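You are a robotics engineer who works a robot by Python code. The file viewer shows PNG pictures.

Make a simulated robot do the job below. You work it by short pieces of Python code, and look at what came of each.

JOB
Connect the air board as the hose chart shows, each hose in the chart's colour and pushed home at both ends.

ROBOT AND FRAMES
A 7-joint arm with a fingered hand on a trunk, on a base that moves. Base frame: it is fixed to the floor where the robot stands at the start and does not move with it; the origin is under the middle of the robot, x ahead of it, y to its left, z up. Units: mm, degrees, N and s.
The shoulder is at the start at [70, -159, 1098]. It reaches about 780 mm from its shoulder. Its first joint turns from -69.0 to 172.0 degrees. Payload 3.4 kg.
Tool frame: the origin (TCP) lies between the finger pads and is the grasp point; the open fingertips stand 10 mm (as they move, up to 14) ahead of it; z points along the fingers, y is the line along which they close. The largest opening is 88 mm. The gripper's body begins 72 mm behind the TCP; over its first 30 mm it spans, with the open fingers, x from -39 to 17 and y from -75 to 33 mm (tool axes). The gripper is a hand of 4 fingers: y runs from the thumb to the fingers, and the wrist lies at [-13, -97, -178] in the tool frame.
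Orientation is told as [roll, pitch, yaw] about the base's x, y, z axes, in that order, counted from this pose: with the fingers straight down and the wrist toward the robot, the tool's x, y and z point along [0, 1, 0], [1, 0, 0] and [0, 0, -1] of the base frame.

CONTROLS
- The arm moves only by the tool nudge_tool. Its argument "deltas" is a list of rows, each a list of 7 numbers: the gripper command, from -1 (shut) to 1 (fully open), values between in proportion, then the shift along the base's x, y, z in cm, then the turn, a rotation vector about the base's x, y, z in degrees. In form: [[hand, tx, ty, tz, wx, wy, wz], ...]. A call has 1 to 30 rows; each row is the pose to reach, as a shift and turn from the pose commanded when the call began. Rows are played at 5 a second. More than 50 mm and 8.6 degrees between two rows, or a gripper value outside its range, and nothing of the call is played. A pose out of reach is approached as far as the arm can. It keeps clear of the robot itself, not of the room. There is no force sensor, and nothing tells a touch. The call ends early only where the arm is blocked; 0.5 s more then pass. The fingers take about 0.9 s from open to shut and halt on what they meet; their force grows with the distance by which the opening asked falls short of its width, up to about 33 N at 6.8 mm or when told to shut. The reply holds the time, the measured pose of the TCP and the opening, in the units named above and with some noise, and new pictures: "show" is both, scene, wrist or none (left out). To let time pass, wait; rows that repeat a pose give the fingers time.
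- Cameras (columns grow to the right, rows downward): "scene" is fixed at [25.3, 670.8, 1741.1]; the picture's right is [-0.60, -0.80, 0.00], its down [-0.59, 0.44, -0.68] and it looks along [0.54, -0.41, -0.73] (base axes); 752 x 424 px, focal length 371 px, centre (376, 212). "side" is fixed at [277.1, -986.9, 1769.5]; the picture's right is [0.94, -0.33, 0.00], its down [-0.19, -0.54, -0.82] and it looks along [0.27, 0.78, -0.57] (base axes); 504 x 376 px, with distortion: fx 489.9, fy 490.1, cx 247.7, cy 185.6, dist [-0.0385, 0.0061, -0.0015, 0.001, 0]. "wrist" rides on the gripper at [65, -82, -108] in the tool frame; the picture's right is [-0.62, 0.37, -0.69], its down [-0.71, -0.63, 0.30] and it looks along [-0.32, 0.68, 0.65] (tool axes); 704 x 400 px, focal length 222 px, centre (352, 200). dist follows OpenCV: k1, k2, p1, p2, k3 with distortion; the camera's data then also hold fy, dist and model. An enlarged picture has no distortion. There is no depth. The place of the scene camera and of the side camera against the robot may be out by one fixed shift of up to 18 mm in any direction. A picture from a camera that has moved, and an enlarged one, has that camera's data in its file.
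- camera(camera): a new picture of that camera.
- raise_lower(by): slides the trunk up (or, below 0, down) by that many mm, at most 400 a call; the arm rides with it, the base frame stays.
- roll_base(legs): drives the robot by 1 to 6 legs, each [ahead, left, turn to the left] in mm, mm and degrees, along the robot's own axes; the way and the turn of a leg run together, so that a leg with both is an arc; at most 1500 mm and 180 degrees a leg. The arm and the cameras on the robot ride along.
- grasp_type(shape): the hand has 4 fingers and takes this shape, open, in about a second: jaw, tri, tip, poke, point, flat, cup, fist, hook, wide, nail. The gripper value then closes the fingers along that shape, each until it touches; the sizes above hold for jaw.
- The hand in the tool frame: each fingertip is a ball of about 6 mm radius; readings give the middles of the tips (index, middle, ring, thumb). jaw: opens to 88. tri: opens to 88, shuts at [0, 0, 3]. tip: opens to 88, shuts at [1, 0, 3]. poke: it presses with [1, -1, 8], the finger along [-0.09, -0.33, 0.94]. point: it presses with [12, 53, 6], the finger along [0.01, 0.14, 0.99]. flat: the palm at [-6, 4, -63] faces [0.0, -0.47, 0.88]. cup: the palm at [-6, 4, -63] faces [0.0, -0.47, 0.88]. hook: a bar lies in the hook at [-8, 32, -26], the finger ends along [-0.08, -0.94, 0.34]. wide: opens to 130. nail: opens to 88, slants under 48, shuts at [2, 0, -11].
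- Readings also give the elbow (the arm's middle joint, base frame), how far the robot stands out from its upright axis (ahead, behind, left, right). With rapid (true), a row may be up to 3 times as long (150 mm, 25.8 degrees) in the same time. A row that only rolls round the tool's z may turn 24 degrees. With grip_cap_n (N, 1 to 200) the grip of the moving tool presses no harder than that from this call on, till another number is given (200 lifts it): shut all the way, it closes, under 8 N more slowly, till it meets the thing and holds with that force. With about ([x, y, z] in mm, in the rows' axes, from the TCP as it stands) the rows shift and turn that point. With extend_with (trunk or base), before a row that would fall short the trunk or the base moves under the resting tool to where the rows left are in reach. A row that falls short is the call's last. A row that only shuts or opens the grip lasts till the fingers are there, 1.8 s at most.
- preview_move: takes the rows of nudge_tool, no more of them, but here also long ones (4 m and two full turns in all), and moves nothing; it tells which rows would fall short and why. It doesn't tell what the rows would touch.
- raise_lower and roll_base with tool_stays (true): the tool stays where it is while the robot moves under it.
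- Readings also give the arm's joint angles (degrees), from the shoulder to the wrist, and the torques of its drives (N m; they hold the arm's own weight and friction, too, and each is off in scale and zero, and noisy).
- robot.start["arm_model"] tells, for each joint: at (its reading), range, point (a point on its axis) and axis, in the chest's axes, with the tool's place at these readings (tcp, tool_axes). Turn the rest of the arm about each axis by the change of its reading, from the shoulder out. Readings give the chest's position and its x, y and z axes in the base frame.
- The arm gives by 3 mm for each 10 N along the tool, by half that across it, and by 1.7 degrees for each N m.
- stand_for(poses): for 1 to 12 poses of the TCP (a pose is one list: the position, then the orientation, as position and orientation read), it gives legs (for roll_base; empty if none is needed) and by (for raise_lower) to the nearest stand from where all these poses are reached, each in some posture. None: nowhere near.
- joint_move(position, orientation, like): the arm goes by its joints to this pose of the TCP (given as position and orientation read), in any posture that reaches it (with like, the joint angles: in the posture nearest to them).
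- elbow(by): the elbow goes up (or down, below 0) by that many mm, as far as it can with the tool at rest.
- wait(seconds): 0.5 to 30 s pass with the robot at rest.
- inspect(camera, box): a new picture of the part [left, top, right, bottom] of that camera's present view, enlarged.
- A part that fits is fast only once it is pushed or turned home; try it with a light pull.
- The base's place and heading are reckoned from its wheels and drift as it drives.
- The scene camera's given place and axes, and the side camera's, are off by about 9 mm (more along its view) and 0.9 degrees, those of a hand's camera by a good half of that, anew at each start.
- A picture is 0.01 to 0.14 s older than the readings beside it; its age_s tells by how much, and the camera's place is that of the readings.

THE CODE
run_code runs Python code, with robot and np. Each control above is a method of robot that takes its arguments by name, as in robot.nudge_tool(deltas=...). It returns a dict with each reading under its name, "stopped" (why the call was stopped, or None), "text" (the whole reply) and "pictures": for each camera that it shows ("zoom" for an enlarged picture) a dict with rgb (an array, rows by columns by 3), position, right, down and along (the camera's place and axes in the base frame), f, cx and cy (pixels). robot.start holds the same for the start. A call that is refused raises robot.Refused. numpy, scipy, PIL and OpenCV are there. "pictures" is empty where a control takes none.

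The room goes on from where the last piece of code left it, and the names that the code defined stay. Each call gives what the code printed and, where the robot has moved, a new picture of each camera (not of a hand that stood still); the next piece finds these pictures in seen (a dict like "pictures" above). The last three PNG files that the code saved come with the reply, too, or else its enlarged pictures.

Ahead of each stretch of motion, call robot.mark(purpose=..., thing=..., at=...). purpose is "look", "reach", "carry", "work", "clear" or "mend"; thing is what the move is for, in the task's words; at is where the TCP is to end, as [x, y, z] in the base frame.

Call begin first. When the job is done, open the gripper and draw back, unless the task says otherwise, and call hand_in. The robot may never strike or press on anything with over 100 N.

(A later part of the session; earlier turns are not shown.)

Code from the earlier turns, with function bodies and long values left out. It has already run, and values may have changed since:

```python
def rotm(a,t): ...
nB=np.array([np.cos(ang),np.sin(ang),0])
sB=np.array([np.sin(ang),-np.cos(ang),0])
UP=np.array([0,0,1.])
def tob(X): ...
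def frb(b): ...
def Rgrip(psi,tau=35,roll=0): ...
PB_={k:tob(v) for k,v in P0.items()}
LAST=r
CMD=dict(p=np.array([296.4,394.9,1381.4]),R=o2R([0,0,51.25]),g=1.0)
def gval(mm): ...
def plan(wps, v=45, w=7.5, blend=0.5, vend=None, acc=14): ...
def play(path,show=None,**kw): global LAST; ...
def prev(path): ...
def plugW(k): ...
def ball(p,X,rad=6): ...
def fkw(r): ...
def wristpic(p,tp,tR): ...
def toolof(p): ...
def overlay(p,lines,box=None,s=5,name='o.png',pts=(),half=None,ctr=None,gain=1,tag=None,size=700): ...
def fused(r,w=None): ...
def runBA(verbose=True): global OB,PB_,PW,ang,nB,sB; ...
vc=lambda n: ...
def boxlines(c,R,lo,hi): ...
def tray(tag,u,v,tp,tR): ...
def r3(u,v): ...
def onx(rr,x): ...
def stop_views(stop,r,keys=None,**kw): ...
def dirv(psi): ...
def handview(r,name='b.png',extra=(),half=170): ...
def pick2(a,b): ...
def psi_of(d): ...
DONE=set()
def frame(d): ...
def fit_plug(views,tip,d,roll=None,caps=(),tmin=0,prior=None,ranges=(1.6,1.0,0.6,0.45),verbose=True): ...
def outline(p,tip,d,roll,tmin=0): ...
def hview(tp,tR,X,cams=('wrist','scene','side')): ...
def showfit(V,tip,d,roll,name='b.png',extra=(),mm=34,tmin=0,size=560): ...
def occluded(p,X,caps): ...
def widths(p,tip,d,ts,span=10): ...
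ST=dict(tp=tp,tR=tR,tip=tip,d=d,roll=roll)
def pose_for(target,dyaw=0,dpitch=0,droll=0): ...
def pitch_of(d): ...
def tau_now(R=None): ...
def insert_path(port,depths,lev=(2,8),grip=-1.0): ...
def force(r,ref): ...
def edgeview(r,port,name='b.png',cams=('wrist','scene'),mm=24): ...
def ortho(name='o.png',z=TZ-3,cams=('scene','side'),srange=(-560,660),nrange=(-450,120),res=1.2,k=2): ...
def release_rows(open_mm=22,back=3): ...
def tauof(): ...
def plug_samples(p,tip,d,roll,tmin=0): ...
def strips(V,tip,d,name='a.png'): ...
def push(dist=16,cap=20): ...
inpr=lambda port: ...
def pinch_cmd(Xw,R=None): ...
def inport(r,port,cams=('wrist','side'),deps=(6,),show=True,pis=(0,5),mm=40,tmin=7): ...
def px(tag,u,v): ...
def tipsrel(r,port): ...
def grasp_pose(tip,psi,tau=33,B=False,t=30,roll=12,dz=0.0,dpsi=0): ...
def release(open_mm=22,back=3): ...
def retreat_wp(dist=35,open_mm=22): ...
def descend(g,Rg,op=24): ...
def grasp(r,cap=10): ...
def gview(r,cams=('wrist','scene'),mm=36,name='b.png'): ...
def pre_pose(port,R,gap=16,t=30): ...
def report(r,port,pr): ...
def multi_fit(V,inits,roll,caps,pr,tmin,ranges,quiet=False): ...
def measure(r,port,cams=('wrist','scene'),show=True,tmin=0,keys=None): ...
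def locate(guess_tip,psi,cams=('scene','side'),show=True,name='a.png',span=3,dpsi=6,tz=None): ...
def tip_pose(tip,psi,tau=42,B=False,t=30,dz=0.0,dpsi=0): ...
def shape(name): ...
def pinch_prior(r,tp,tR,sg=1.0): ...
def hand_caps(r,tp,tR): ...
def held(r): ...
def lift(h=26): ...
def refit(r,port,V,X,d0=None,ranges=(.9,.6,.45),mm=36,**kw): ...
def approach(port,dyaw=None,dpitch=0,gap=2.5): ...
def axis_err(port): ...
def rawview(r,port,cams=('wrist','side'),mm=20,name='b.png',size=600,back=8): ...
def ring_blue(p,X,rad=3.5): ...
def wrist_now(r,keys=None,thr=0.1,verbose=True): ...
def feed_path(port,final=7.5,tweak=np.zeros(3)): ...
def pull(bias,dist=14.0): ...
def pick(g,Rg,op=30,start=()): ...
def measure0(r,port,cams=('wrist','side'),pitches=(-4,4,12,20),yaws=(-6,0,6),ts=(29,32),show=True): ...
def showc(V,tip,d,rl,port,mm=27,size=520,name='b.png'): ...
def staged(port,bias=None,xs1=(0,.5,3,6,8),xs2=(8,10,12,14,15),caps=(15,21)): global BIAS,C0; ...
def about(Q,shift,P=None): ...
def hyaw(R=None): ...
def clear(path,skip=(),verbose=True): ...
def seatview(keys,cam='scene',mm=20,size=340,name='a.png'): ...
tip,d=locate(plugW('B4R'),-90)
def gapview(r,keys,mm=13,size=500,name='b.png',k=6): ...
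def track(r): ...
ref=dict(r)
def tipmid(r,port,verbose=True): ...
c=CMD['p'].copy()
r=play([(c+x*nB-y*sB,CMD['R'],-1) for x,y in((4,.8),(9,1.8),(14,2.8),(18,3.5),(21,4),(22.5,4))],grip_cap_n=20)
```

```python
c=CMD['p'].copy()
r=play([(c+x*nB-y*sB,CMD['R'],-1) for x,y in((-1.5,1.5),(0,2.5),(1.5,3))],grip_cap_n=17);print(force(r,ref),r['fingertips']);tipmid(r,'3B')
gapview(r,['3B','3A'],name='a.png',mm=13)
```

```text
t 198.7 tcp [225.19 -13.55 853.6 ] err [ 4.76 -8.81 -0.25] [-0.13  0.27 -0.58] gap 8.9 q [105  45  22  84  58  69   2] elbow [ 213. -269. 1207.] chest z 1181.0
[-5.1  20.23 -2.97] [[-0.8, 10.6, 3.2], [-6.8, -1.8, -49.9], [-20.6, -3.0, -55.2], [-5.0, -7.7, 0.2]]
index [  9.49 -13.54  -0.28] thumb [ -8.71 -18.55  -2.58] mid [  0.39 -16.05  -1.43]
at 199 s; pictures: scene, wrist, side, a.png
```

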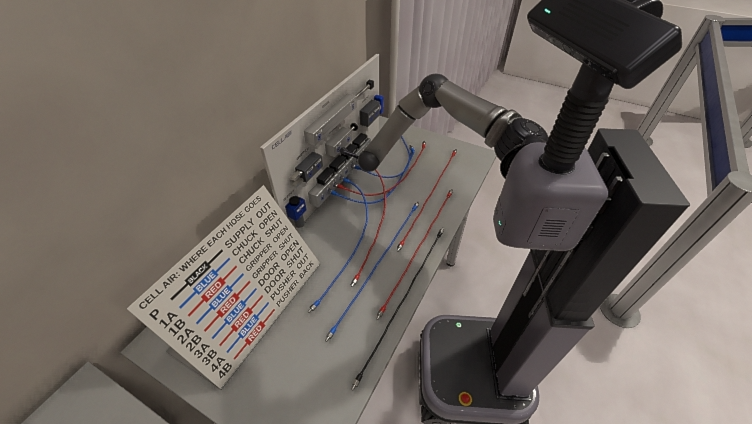

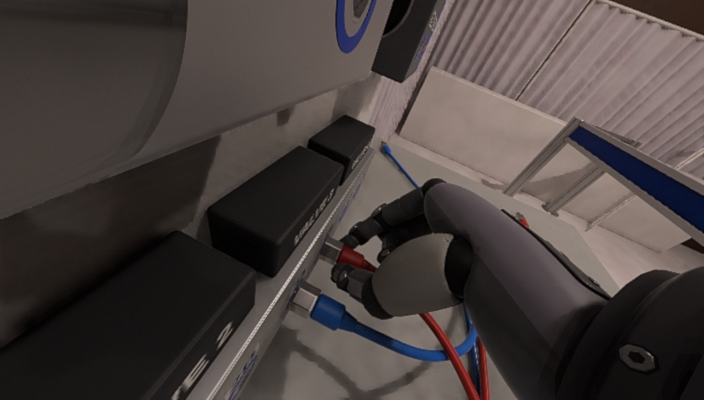

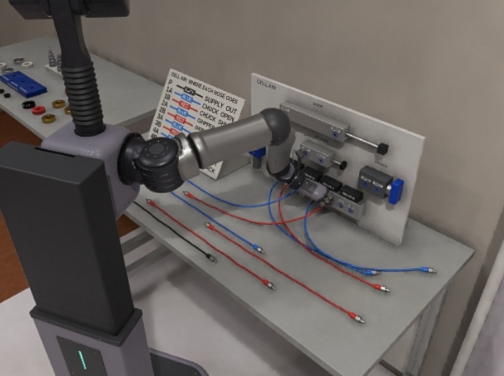

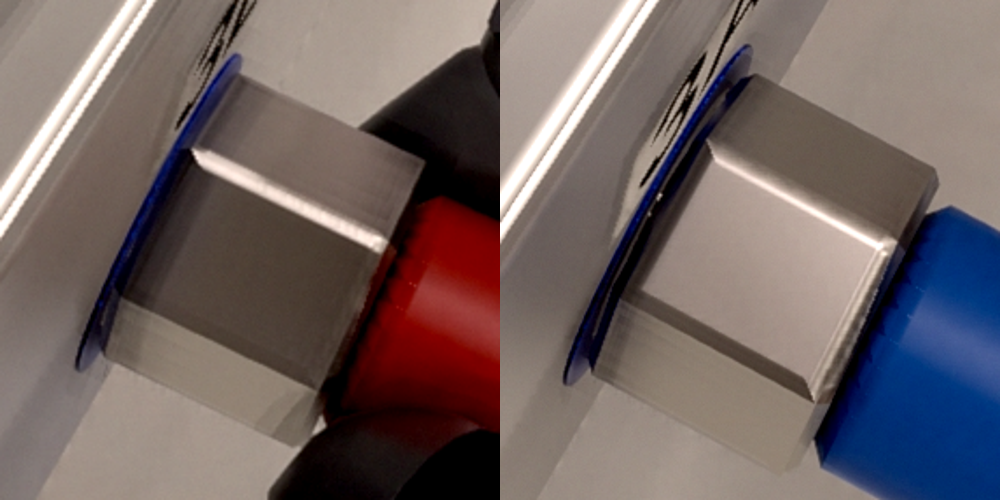

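```python
def letgo(r,op=22):
    e=np.array(r['position'])-CMD['p'];c=CMD['p'].copy()
    return play([(c+0.55*e,CMD['R'],-1),(c+0.95*e,CMD['R'],gval(op))])
robot.mark(purpose='clear',thing='red hose in port 3B',at=(CMD['p']+35*(0.75*UP-0.66*nB)).tolist())
r=letgo(r);DONE.add('3B');gapview(r,['3B','3A'],name='a.png',mm=13)
g,Rg=tip_pose(tip if False else frb([197.7,-268.2,787.2]),-90,tau=41)
wps=[retreat_wp(35,22),(frb([215,-115,905]),Rgrip(-22,36,-4),gval(26),40),(g+55*UP+20*nB,Rgrip(-80,41),gval(28),40)]
path=plan(wps+[(g+12*UP,Rg,gval(28),20),(g-0.5*UP,Rg,gval(28),10)]);clear(path);prev(path)
```

```text
t 199.8 tcp [224.55 -12.35 853.3 ] err [-0.4   0.76 -0.31] [0.14 0.18 0.15] gap 22.8 q [106  46  22  86  56  69   3] elbow [ 218. -272. 1210.] chest z 1181.3
clear [('plug3B', (np.float64(5.0), 'kn5', 0)), ('table', (np.float64(5.6), 'kn5', 18)), ('push', (np.float64(8.5), 'cam', 0)), ('plug3A', (np.float64(16.4), 'th', 0))]
19 rows; every row is in reach
fingertips at the last pose, as now bent (base frame): [[659.0, 30.0, 787.0], [660.0, 73.0, 819.0], [657.0, 87.0, 813.0], [686.0, 46.0, 786.0]]
at 200 s; pictures: scene, wrist, side, a.png
```

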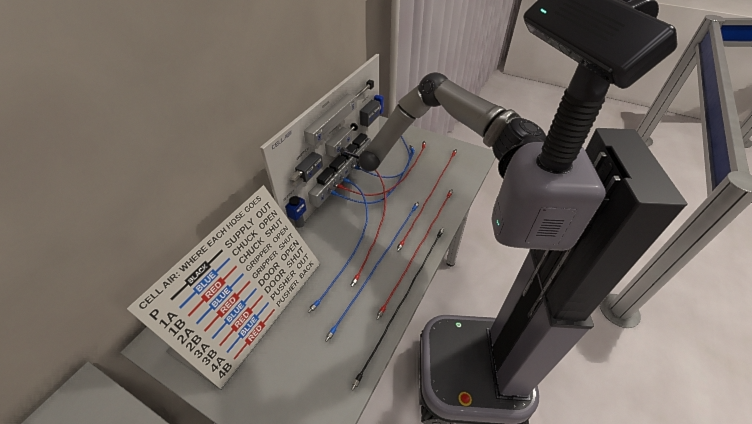

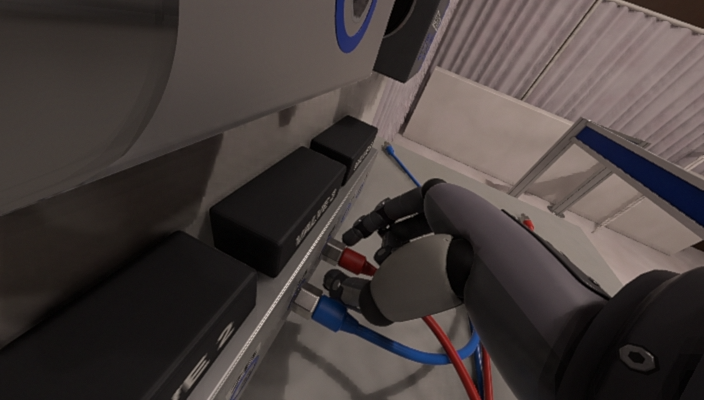

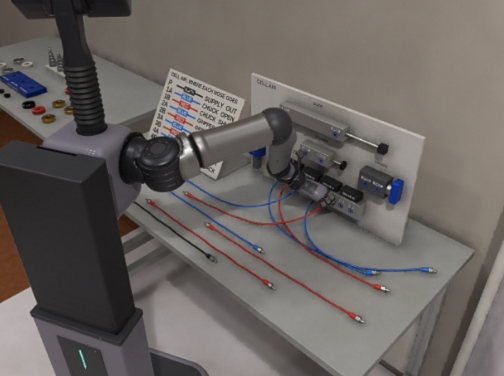

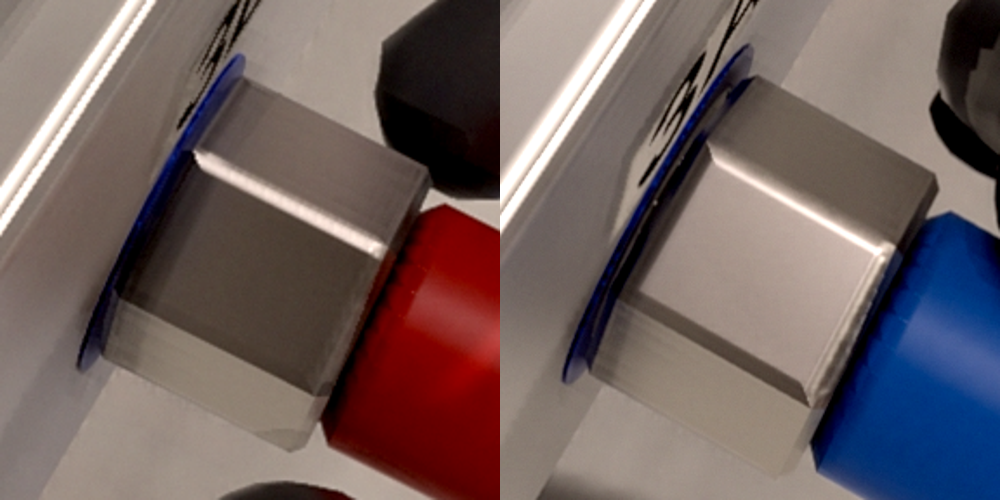

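```python
robot.mark(purpose='reach',thing='blue hose for 4A to PUSHER OUT',at=g.tolist())
wps=[retreat_wp(35,22),(frb([215,-115,905]),Rgrip(-22,36,-4),gval(22),40),(g+55*UP+20*nB,Rgrip(-80,41),gval(22),40)]
r,ok=pick(g,Rg,op=22,start=wps);print(ok)
if ok:
    Rp=Rgrip(0,33,-8);pp_=pre_pose('4A',Rp,17,30)
    robot.mark(purpose='carry',thing='blue hose to port 4A',at=pp_.tolist())
    r=lift(28)
    if held(r):
        path=plan([(frb([215,-225,870]),Rgrip(-62,38,-2),-1),(frb([258,-120,878]),Rgrip(-14,34,-7),-1),(pp_-4*sB,Rp,-1,18)],v=28,w=6.5)
        clear(path);prev(path)
```

```text
t 204.0 tcp [ 164.35 -269.19  789.9 ] err [-0.63  0.01  0.99] [-0.09 -0.04 -0.24] gap 21.2 q [ 87  43  40  86 113  88  73] elbow [ 198. -263. 1146.] chest z 1180.8
t 206.1 tcp [ 164.44 -269.23  790.5 ] err [-0.54 -0.03  1.59] [-0.05 -0.13 -0.24] gap 10.0 q [ 86  43  40  86 113  88  73] elbow [ 201. -262. 1149.] chest z 1181.3
[[1.2, 11.9, 3.1], [-8.1, -1.7, -48.4], [-21.2, -5.7, -53.2], [1.0, -11.7, 3.0]]
True
t 207.4 tcp [ 164.9 -270.8  815.7] err [-0.08 -1.6  -1.21] [-0.05 -0.13 -0.14] gap 11.8 q [ 91  46  40  91 113  90  74] elbow [ 208. -264. 1163.] chest z 1181.3
[1.2, 11.9, 3.1] [0.1, -10.7, 1.9] True
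clear [('plug3B', (np.float64(23.2), 'th', 17)), ('plug3A', (np.float64(36.6), 'th', 17)), ('table', (np.float64(37.6), 'kn5', 0)), ('push', (np.float64(41.2), 'cam', 17))]
18 rows; every row is in reach
fingertips at the last pose, as now bent (base frame): [[921.0, 38.0, 855.0], [883.0, 40.0, 889.0], [869.0, 34.0, 886.0], [910.0, 57.0, 852.0]]
at 207 s; pictures: scene, wrist, side
```

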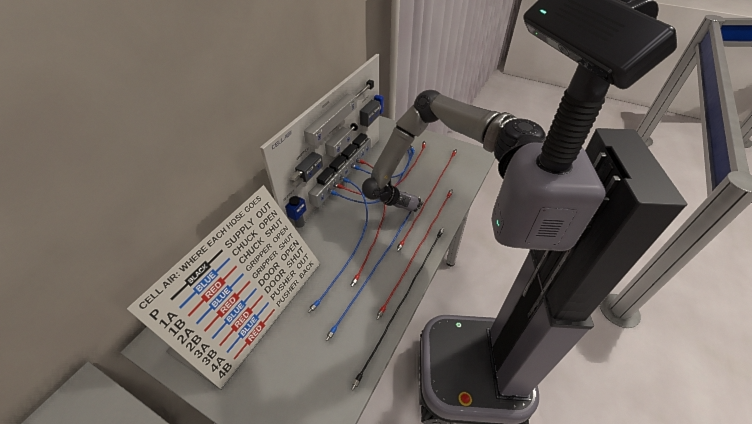

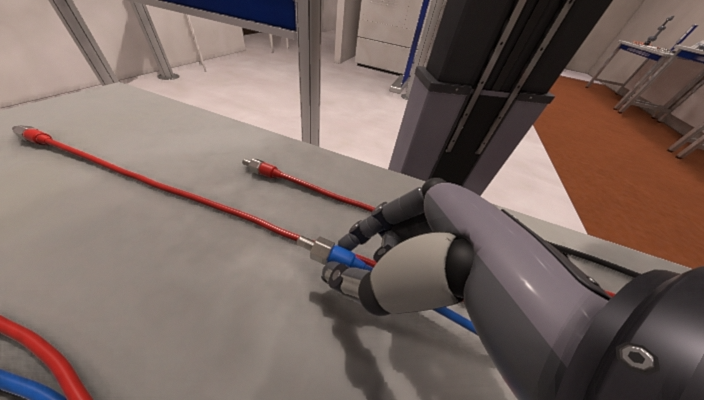

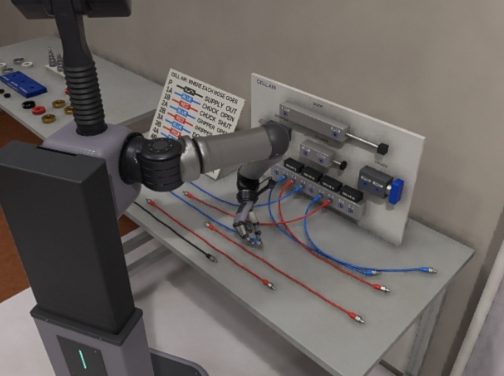

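```python
r=play(path);print(held(r))
measure0(r,'4A')
```

```text
t 211.5 tcp [264.96 -51.22 855.6 ] err [ 0.02 -1.37  0.48] [ 0.09  0.27 -0.06] gap 12.7 q [112  56  16  96  48  71   6] elbow [ 265. -291. 1219.] chest z 1183.4
True
ports [('4A', 0.46), ('4B', 0.45), ('CO', 0.46), ('CS', 0.41)] corr [ 0.04 -0.51 -0.25] res 0.3
plug tip [261.01 -17.6  861.51] yaw 2.3 pitch 16.7 roll 47 inliers [41, 0] of [41, 0]
plug tip [261.27 -17.62 861.16] yaw 2.2 pitch 16.5 roll 47 inliers [41, 0] of [41, 0]
t 31.5 off [ 0.05 -1.05 -0.17] radial-10.8 [-0.87  0.01 -0.2 ] tau 33.0 | tip - port (s,n,z) [ -5.8  -17.6    9.27]
at 212 s; pictures: scene, wrist, side, b.png
```

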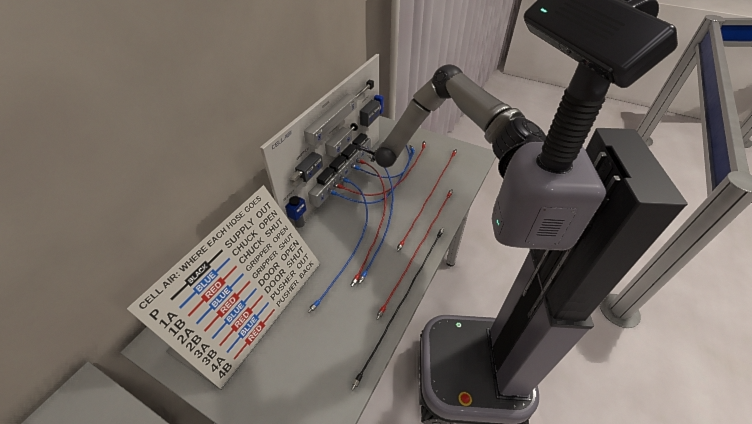

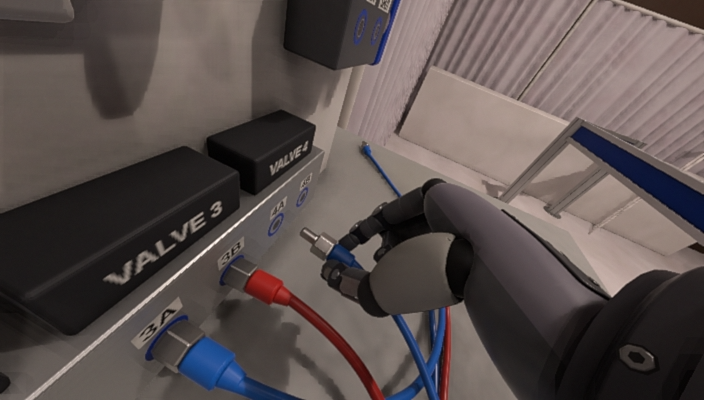

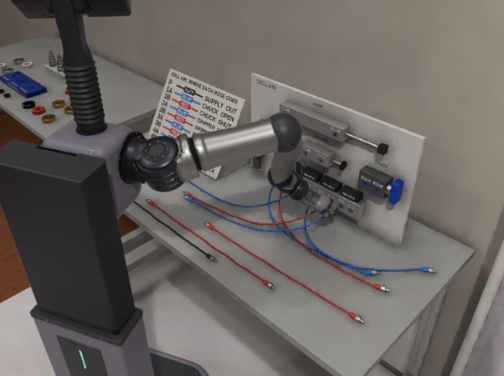

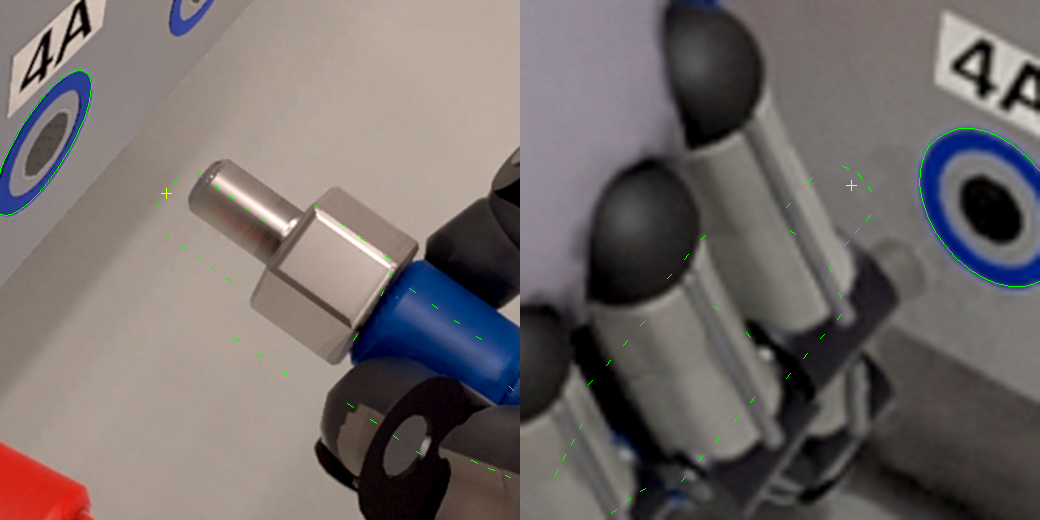

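```python
X,e=pick2(('v0',204,180),('v1',903,266));print(e,tob(X)-PB_['4A'])
refit(r,'4A',ST['V'],X,mm=27);showc(ST['V'],ST['tip'],ST['d'],ST['roll'],'4A')
```

```text
[0.2069585430127526, 0.206958543012766] [  2.17 -18.46   3.8 ]
plug tip [269.31 -18.52 856.47] yaw -13.4 pitch 6.0 roll 29 inliers [35, 3] of [46, 3]
plug tip [268.89 -18.51 857.  ] yaw -10.7 pitch 8.6 roll 29 inliers [33, 3] of [44, 3]
t 30.0 off [ 0.65 -0.76 -0.79] radial-10.8 [-0.63  2.42 -1.09] tau 33.0 | tip - port (s,n,z) [  2.49 -18.52   4.23]
at 212 s; pictures: b.png
```

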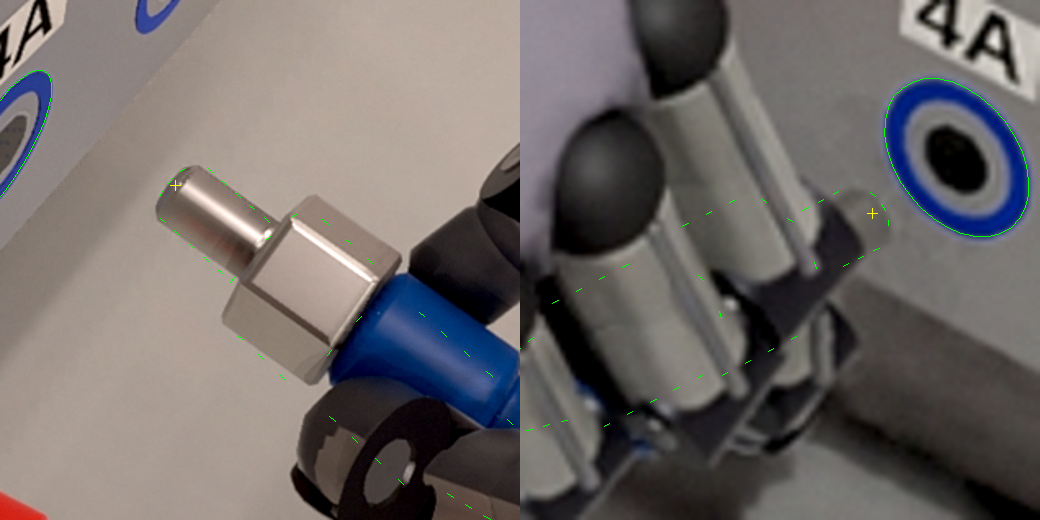

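```python
print(r['fingertips'])
def refit2(r,port,X,yaws=(-15,-10,-5,0,5),pitches=(-4,2,8,14,20),show=True,sg=0.5,V=None,mm=27):
    V=ST['V'] if V is None else V;tp,tR=ST['tp'],ST['tR'];f=np.array(r['fingertips']);m=tp+tR@((f[0]+f[3])/2);y=tR[:,1]
    def pr(tip,d):
        c=tip+d*((m-tip)@d)-m;return np.r_[(c@y)/1.5,(c@np.cross(d,y))/2.0,(tip-X)/sg]
    ini=[(X,rotm(UP,np.radians(a))@rotm(sB,np.radians(b))@nB) for a in yaws for b in pitches];caps=hand_caps(r,tp,tR)
    o=multi_fit(V,ini,15,caps,pr,0,(1.6,1.0,.6),quiet=True)
    tip,d,rl=multi_fit(V,[(o[0]+x*o[1],o[1]) for x in(-.7,0,.7)],None,caps,pr,0,(.9,.6,.45))
    ST.update(tip=tip,d=d,roll=rl);report(r,port,pinch_prior(r,tp,tR))
    if show: showc(V,tip,d,rl,port,mm=mm)
refit2(r,'4A',X)
```

```text
[[0.4, 12.0, 2.8], [-7.2, -2.8, -46.0], [-20.7, -5.1, -52.1], [1.8, -10.5, 1.5]]
plug tip [268.91 -18.42 856.25] yaw -8.0 pitch 2.9 roll -0 inliers [63, 3] of [63, 3]
plug tip [268.92 -18.42 856.23] yaw -8.0 pitch 2.9 roll -0 inliers [62, 3] of [62, 3]
t 29.9 off [ 0.84  1.77 -1.9 ] radial-10.8 [ 1.47  1.44 -2.26] tau 33.0 | tip - port (s,n,z) [  2.09 -18.42   4.  ]
at 212 s; pictures: b.png
```

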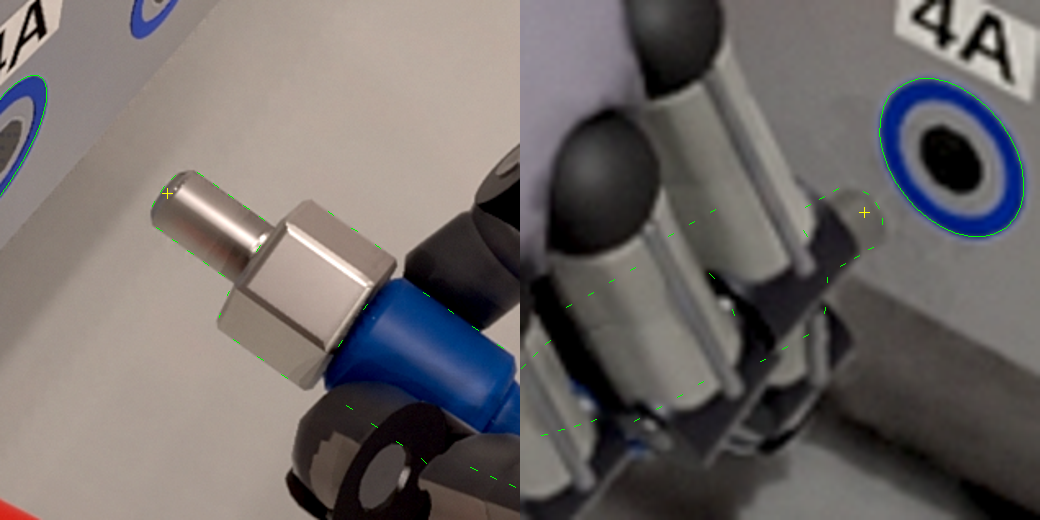

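```python
def check(r,port,cams=('wrist','side'),mm=20,fit=True):
    track(r);V=hview(ST['tp'],ST['tR'],ST['tip']-12*ST['d'],cams);ST['V']=V;print('tracked',tob(ST['tip'])-PB_[port],axis_err(port))
    if fit:
        tp,tR=ST['tp'],ST['tR'];X=ST['tip'].copy();d0=ST['d'].copy()
        pr=lambda t,d:np.r_[(t-X)/0.5,(d-d0)/0.03]
        tip,d,rl=multi_fit(V,[(X+x*d0,d0) for x in(-.5,0,.5)],ST['roll'],hand_caps(r,tp,tR),pr,0,(1.2,.8,.5,.4));ST.update(tip=tip,d=d,roll=rl)
        print('fitted ',tob(tip)-PB_[port],axis_err(port))
    showc(V,ST['tip'],ST['d'],ST['roll'],port,mm=mm)
r=approach('4A',dyaw=0);check(r,'4A')
```

```text
t 212.7 tcp [262.07 -34.87 851.7 ] err [-0.43 -0.94  0.71] [0.05 0.13 0.05] gap 11.8 q [109  53  18  92  50  69   5] elbow [ 255. -283. 1213.] chest z 1183.4
tracked [-0.6  -2.71 -0.57] [-0.22 -0.43]
plug tip [264.76  -2.06 851.24] yaw -6.3 pitch 1.9 roll -0 inliers [59, 0] of [60, 0]
plug tip [264.61  -2.08 851.41] yaw -6.0 pitch 2.3 roll 0 inliers [57, 0] of [58, 0]
fitted  [-2.06 -2.06 -1.  ] [-1.83 -0.93]
at 213 s; pictures: scene, wrist, side, b.png
```

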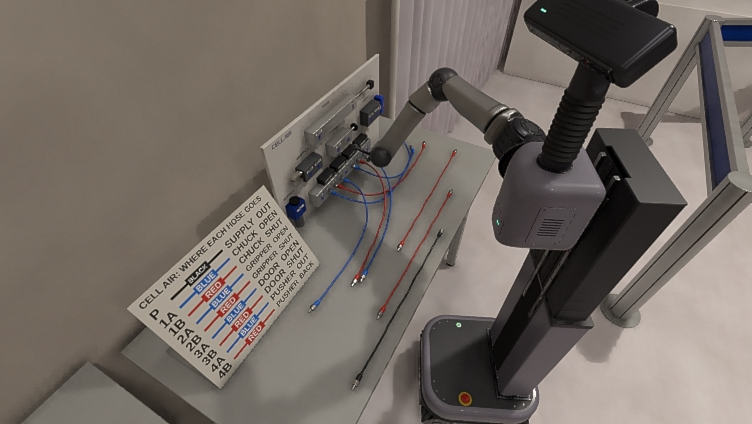

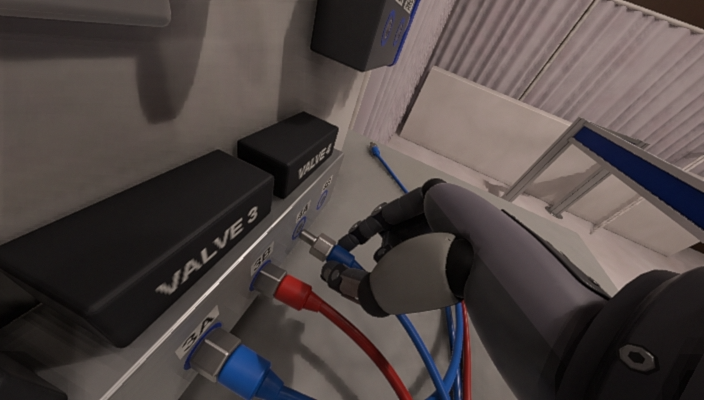

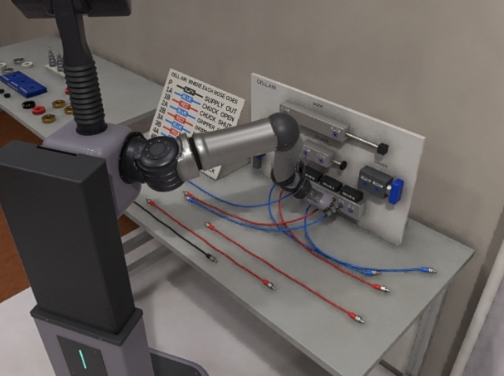

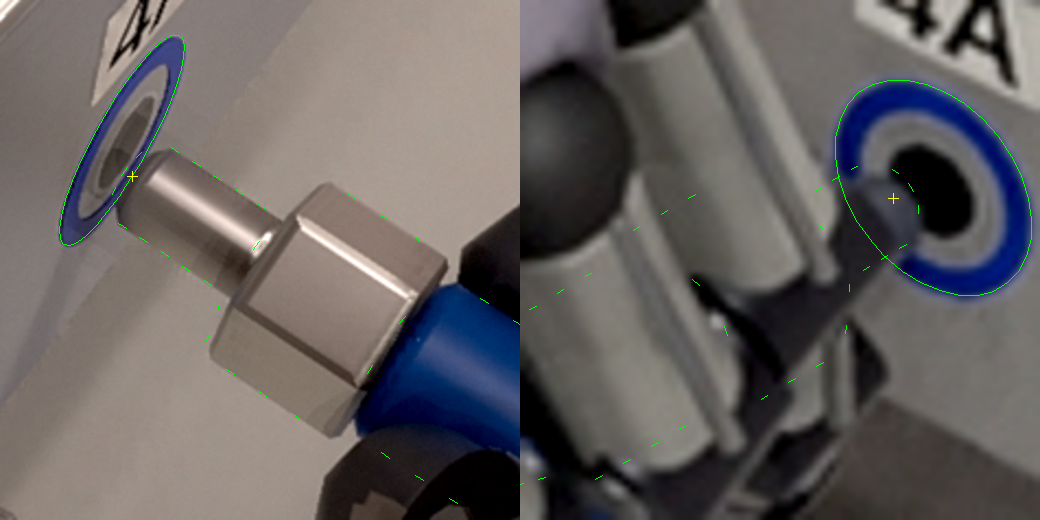

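```python
def slide(k,port,show=True,mm=20):
    u=ST['tip']-ST['V'][0]['position'];u/=np.linalg.norm(u);ST['tip']=ST['tip']+k*u;print(tob(ST['tip'])-PB_[port],axis_err(port))
    if show: showc(ST['V'],ST['tip'],ST['d'],ST['roll'],port,mm=mm,name='a.png')
slide(0.8,'4A')
robot.mark(purpose='work',thing='blue hose into port 4A',at=(CMD['p']+20*nB).tolist())
def feed(port,final=7.5,tweak=np.zeros(3),end=(-1.2,0.3)):
    # like feed_path, but the last rows put the middle of the fingertips at a set offset from the port's axis
    global ref
    ref=dict(LAST);P=feed_path(port,final,tweak);f=np.array(LAST['fingertips']);m=tob(ST['tp']+ST['tR']@((f[0]+f[3])/2)+P[-1][0]-CMD['p'])-PB_[port]
    c=(end[0]-m[0])*sB+(end[1]-m[2])*UP;print('end corr',np.round([c@sB,c[2]],1))
    P[-1]=(P[-1][0]+c,*P[-1][1:]);P[-2]=(P[-2][0]+c*.5,*P[-2][1:])
    r=play(P);print('F',force(r,ref));return r
r=feed('4A');mid=tipmid(r,'4A');gapview(r,['4A'],mm=18)
```

```text
[-1.58 -1.88 -1.61] [-1.37 -1.55]
end corr [-2.5  0.4]
t 214.4 tcp [265.17 -25.15 853.6 ] err [ 0.27 -0.39 -0.43] [0.05 0.35 0.02] gap 9.5 q [109  53  19  89  51  68   3] elbow [ 251. -284. 1213.] chest z 1182.6
F [0.94 3.35 0.4 ]
index [  8.38 -24.     0.34] thumb [-13.12 -27.32  -2.61] mid [ -2.37 -25.66  -1.13]
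at 215 s; pictures: scene, wrist, side, a.png, b.png
```

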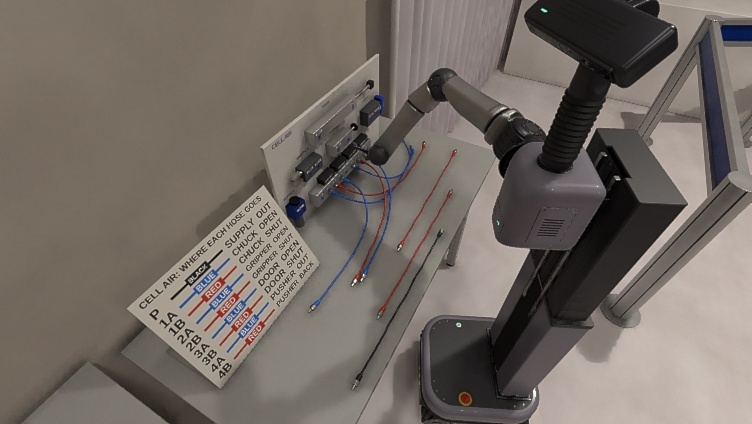

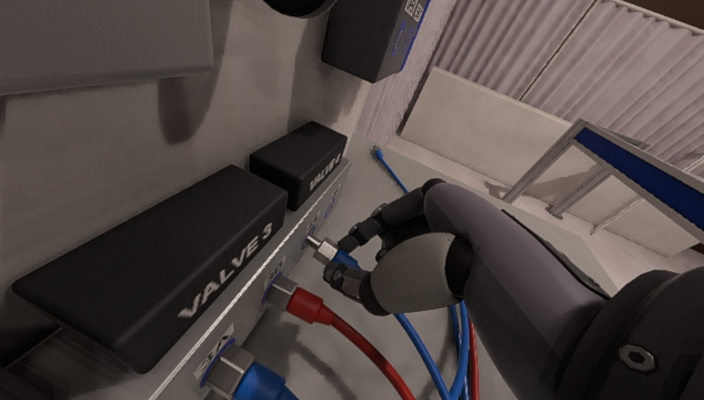

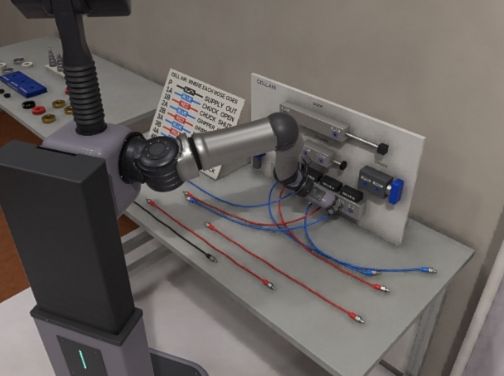

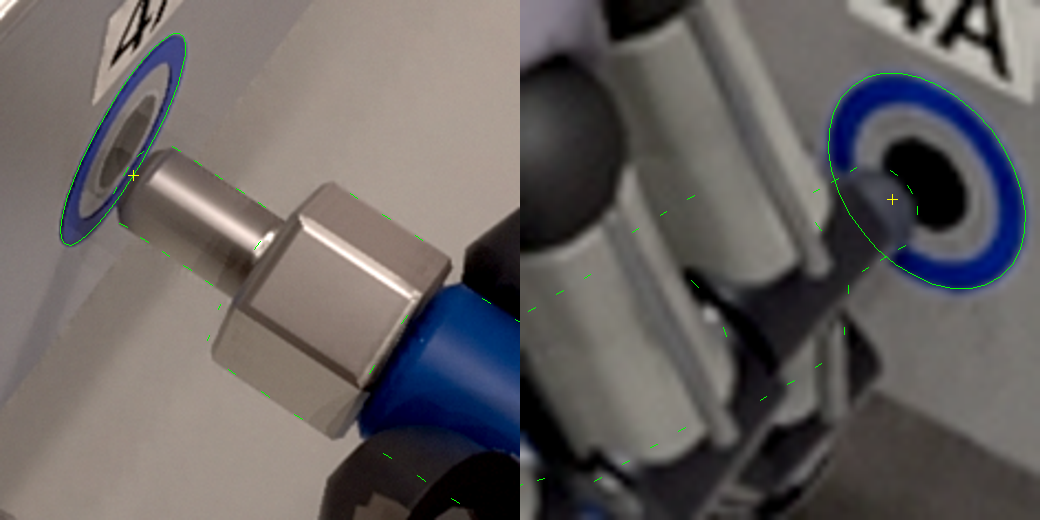

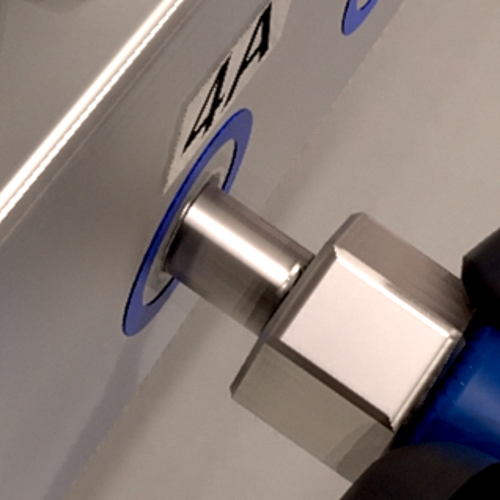

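```python
def pushin(port,mid,want=(-1.3,0.3),bias=(-2.0,-1.5),xs1=(.5,3,6,8),xs2=(10,12.5,15,17),caps=(14,19),mirror=False):
    c=CMD['p'].copy();c0=(want[0]-mid[0])*sB+(want[1]-mid[2])*UP;b=bias[0]*sB+bias[1]*UP
    row=lambda x:(c+nB*x+c0*min(1,.5+x/6)+b*x/15,CMD['R'],-1)
    r=play([row(x) for x in xs1],grip_cap_n=caps[0]);F=force(r,ref);print('F',F,r['fingertips'][0],r['fingertips'][3]);m=tipmid(r,port)
    if abs(F[2])<3.5 and held(r):
        c1=np.clip((0.0 if not mirror else 0.0)-m[0],-2.5,0)*sB if not mirror else np.clip(-m[0],0,2.5)*sB
        r=play([(row(x)[0]+c1,CMD['R'],-1) for x in xs2],grip_cap_n=caps[1]);F=force(r,ref);print('F',F,r['fingertips'][0],r['fingertips'][3]);tipmid(r,port)
    return r
r=pushin('4A',mid);gapview(r,['4A','3B'])
```

```text
t 216.0 tcp [265.62 -19.69 855.9 ] err [ 0.71 -2.93  1.24] [ 0.18  0.09 -0.14] gap 8.4 q [108  52  19  87  52  67   2] elbow [ 250. -282. 1212.] chest z 1183.5
F [ 0.26  6.24 -4.59] [1.3, 8.9, 2.2] [0.6, -8.7, 1.4]
index [  8.45 -16.96   3.61] thumb [ -9.03 -17.95   1.5 ] mid [ -0.29 -17.45   2.55]
at 216 s; pictures: scene, wrist, side, b.png
```

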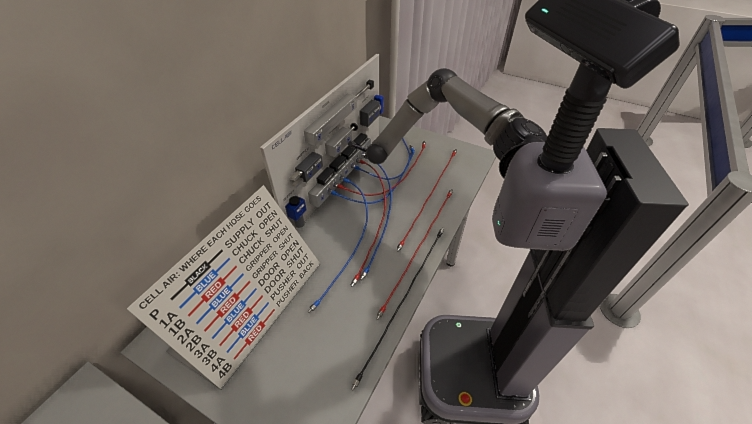

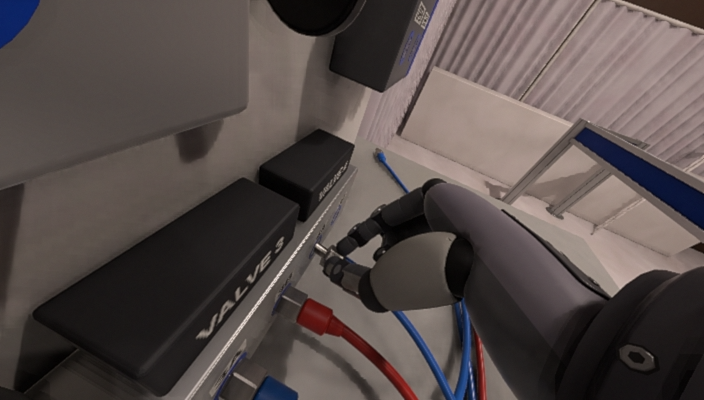

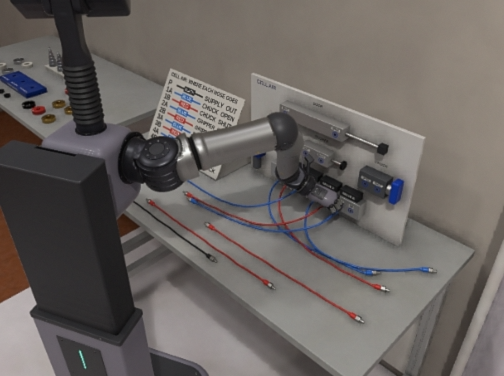

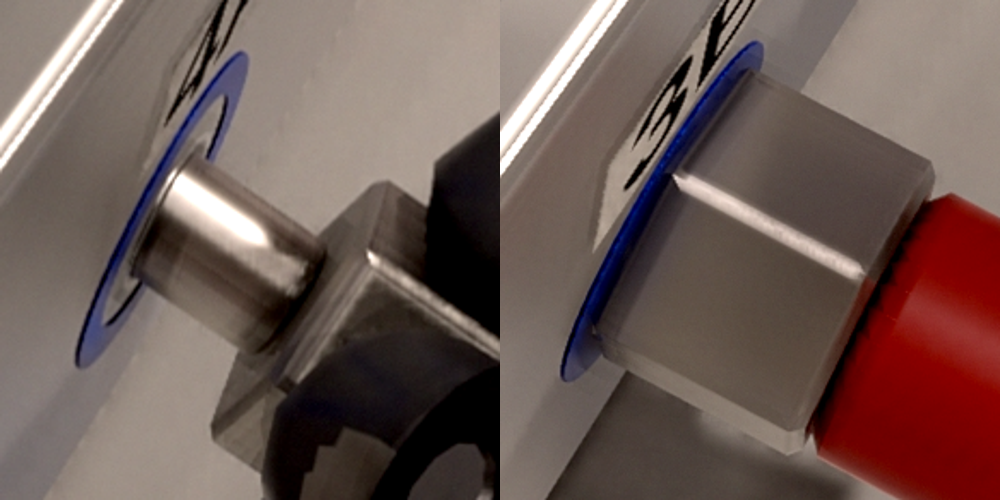

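```python
inport(r,'4A',cams=('wrist','scene','side'),deps=(2,3.5),pis=(10,17,24),mm=36,tmin=3)
```

```text
ports [('4A', 0.14), ('4B', 0.16), ('CO', 0.24), ('CS', 0.16)] corr [ 0.59 -0.82 -0.51] res 0.4
plug tip [265.22   2.75 854.63] yaw 4.5 pitch 18.4 roll 55 inliers [26, 14, 16] of [27, 14, 19]
plug tip [265.32   2.23 854.32] yaw 4.5 pitch 18.1 roll 50 inliers [27, 10, 16] of [30, 11, 20]
tips rel port [  8.4  -16.97   3.67] [ -9.08 -17.96   1.57] tool err [ 1.33 -2.49  1.17]
at 216 s; pictures: b.png
```

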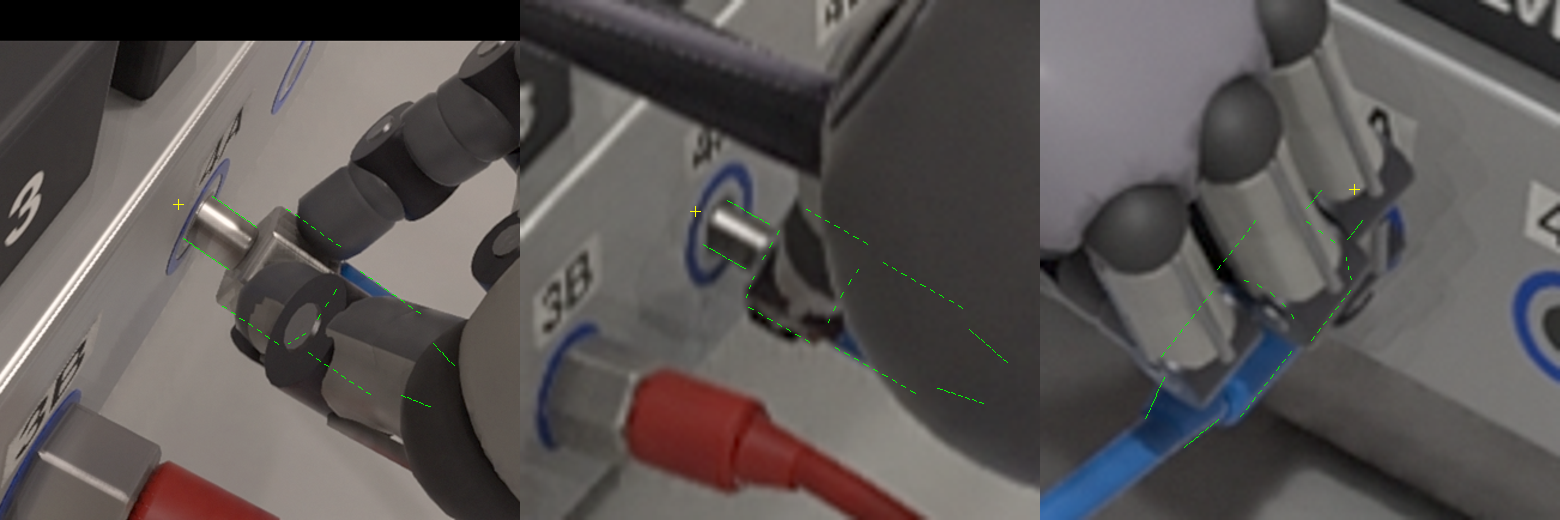

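```python
e=np.array(r['position'])-CMD['p'];a=CMD['p']+e;tgt=a+0.6*sB-7*nB-10.8*UP
robot.mark(purpose='mend',thing='blue hose tipped in port 4A',at=tgt.tolist())
R_=CMD['R']
r=play([(a-0.4*e,R_,gval(21)),(a,R_,gval(21)),(a+(tgt-a)*.6,R_,gval(21)),(tgt,R_,gval(21)),(tgt,R_,gval(19)),(tgt,R_,-1),(tgt,R_,-1)],grip_cap_n=8)
print(r['fingertips'],held(r),force(r,ref));mid=tipmid(r,'4A');V=rawview(r,'4A',cams=('wrist','scene'),mm=32,back=18,size=500)
```

```text
t 219.4 tcp [265.49 -26.08 845.5 ] err [-0.73  0.6   0.4 ] [ 0.05  0.13 -0.05] gap 6.0 q [107  52  19  88  51  67   4] elbow [ 246. -282. 1206.] chest z 1183.6
[[1.1, 5.4, 3.7], [-6.8, -3.6, -45.3], [-20.8, -4.6, -51.5], [-0.1, -7.6, 1.0]] False [0.47 1.03 0.74]
index [  5.57 -23.65  -9.38] thumb [ -7.53 -26.13  -9.55] mid [ -0.98 -24.89  -9.47]
ports [('4A', 0.25), ('4B', 0.28), ('CO', 0.35), ('CS', 0.25)] corr [ 0.23 -1.01 -0.48] res 0.3
at 219 s; pictures: scene, wrist, side, b.png
```

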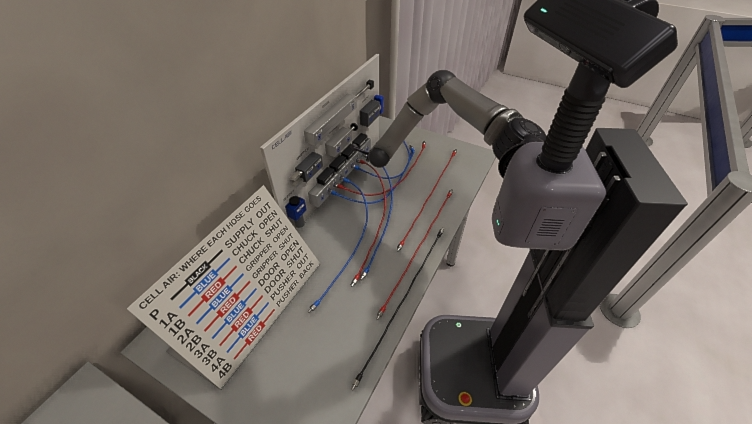

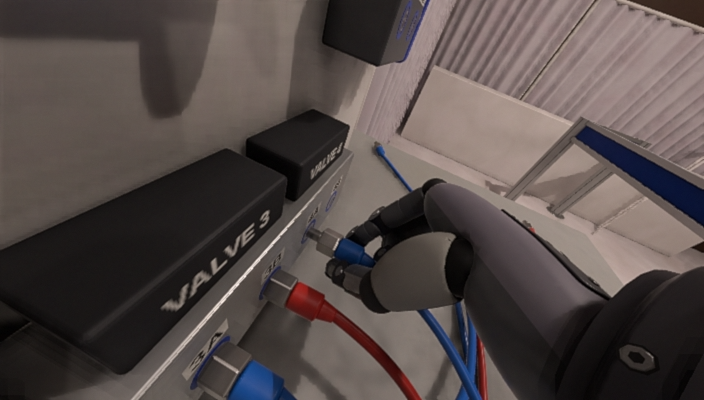

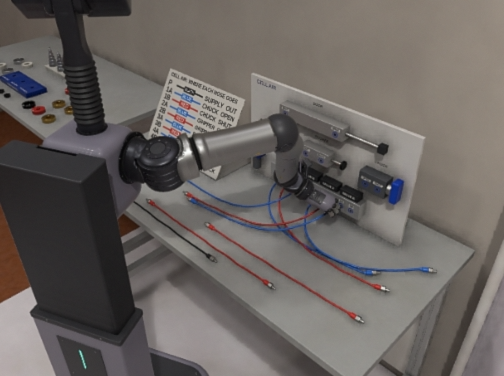

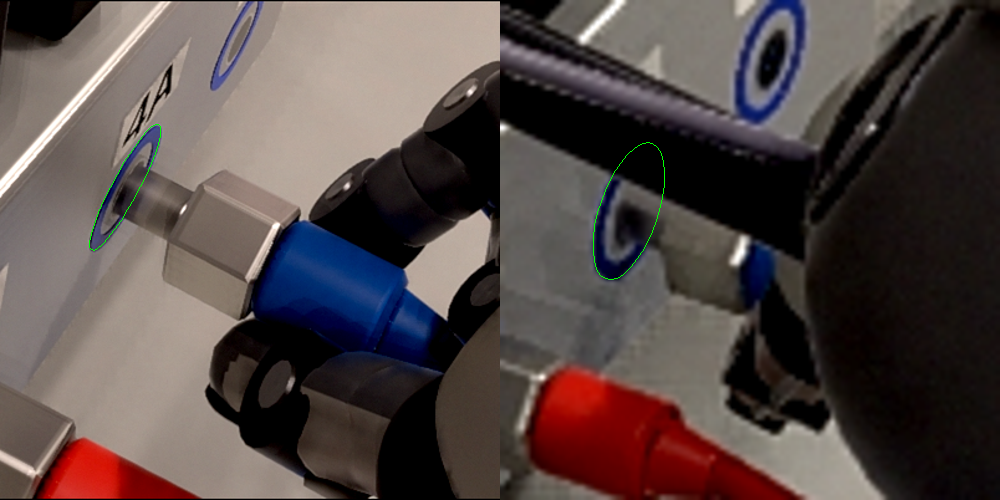

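```python
inport(r,'4A',cams=('wrist','scene','side'),deps=(0.5,2,3.5),pis=(-8,-3,2,7),mm=36,tmin=2)
```

```text
ports [('4A', 0.25), ('4B', 0.28), ('CO', 0.35), ('CS', 0.25)] corr [ 0.23 -1.01 -0.48] res 0.3
plug tip [266.91   2.22 851.93] yaw -5.9 pitch -6.5 roll -3 inliers [58, 22, 0] of [61, 27, 0]
plug tip [266.83   2.27 852.03] yaw -5.7 pitch -6.2 roll -4 inliers [58, 22, 0] of [60, 27, 0]
tips rel port [  5.57 -23.65  -9.38] [ -7.53 -26.13  -9.55] tool err [ 0.48  0.1  -0.49]
at 219 s; pictures: b.png
```

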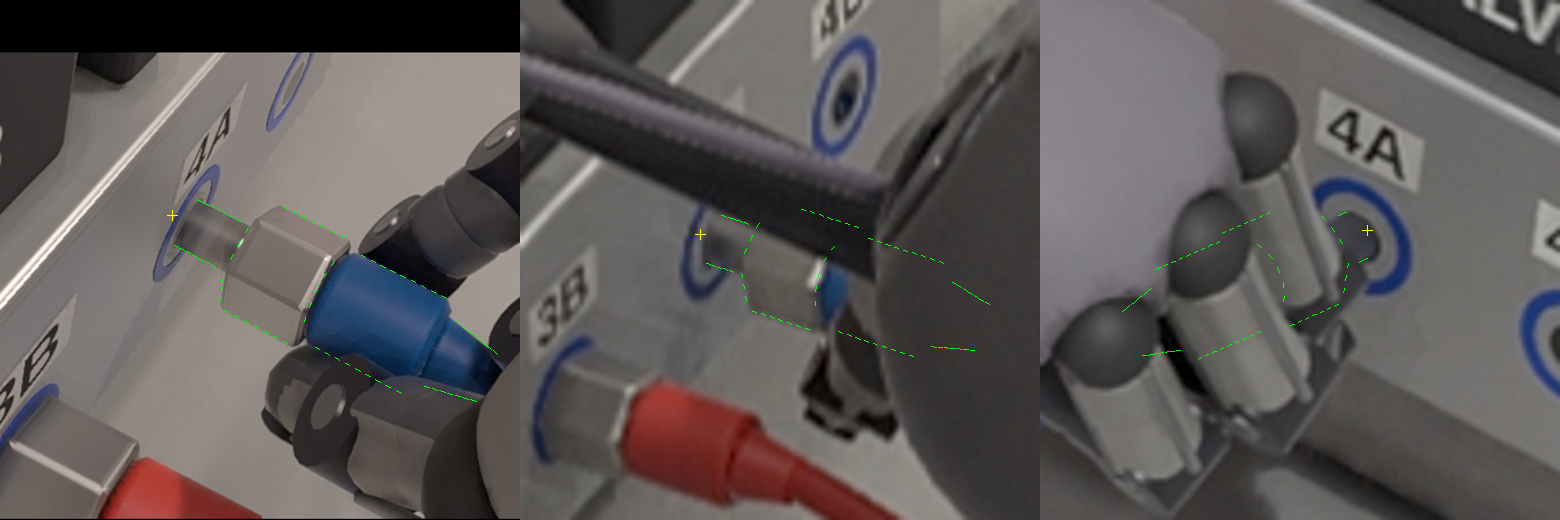

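```python
a=CMD['p'].copy();R_=CMD['R'];D=-1.0*sB+0.3*nB+7.5*UP
r=play([(a+.15*D,R_,gval(6)),(a+.5*D,R_,gval(11)),(a+D,R_,gval(15)),(a+D,R_,gval(15))],grip_cap_n=6)
print(r['fingertips']);inport(r,'4A',cams=('wrist','scene'),deps=(0.5,2,3.5),pis=(-3,3,9,15),mm=36,tmin=2)
```

```text
t 220.5 tcp [265.81 -27.47 852.7 ] err [ 0.59 -1.08  0.1 ] [0.18 0.09 0.06] gap 16.3 q [109  53  18  90  51  68   4] elbow [ 255. -283. 1213.] chest z 1183.6
[[0.7, 13.5, 3.6], [-7.5, -2.7, -41.1], [-20.8, -5.6, -46.1], [0.3, -15.1, 2.7]]
ports [('4A', 0.36), ('4B', 0.27), ('CO', 0.34), ('CS', 0.24)] corr [-0.48 -0.11 -0.07] res 0.1
plug tip [267.02   4.55 852.3 ] yaw -3.9 pitch -0.6 roll -20 inliers [22, 21] of [27, 23]
plug tip [267.02   4.69 852.26] yaw -3.5 pitch -0.1 roll -19 inliers [20, 16] of [26, 22]
tips rel port [ 11.88 -24.7   -0.54] [-16.53 -25.56  -3.88] tool err [-0.25 -0.88 -0.11]
at 221 s; pictures: scene, wrist, side, b.png
```

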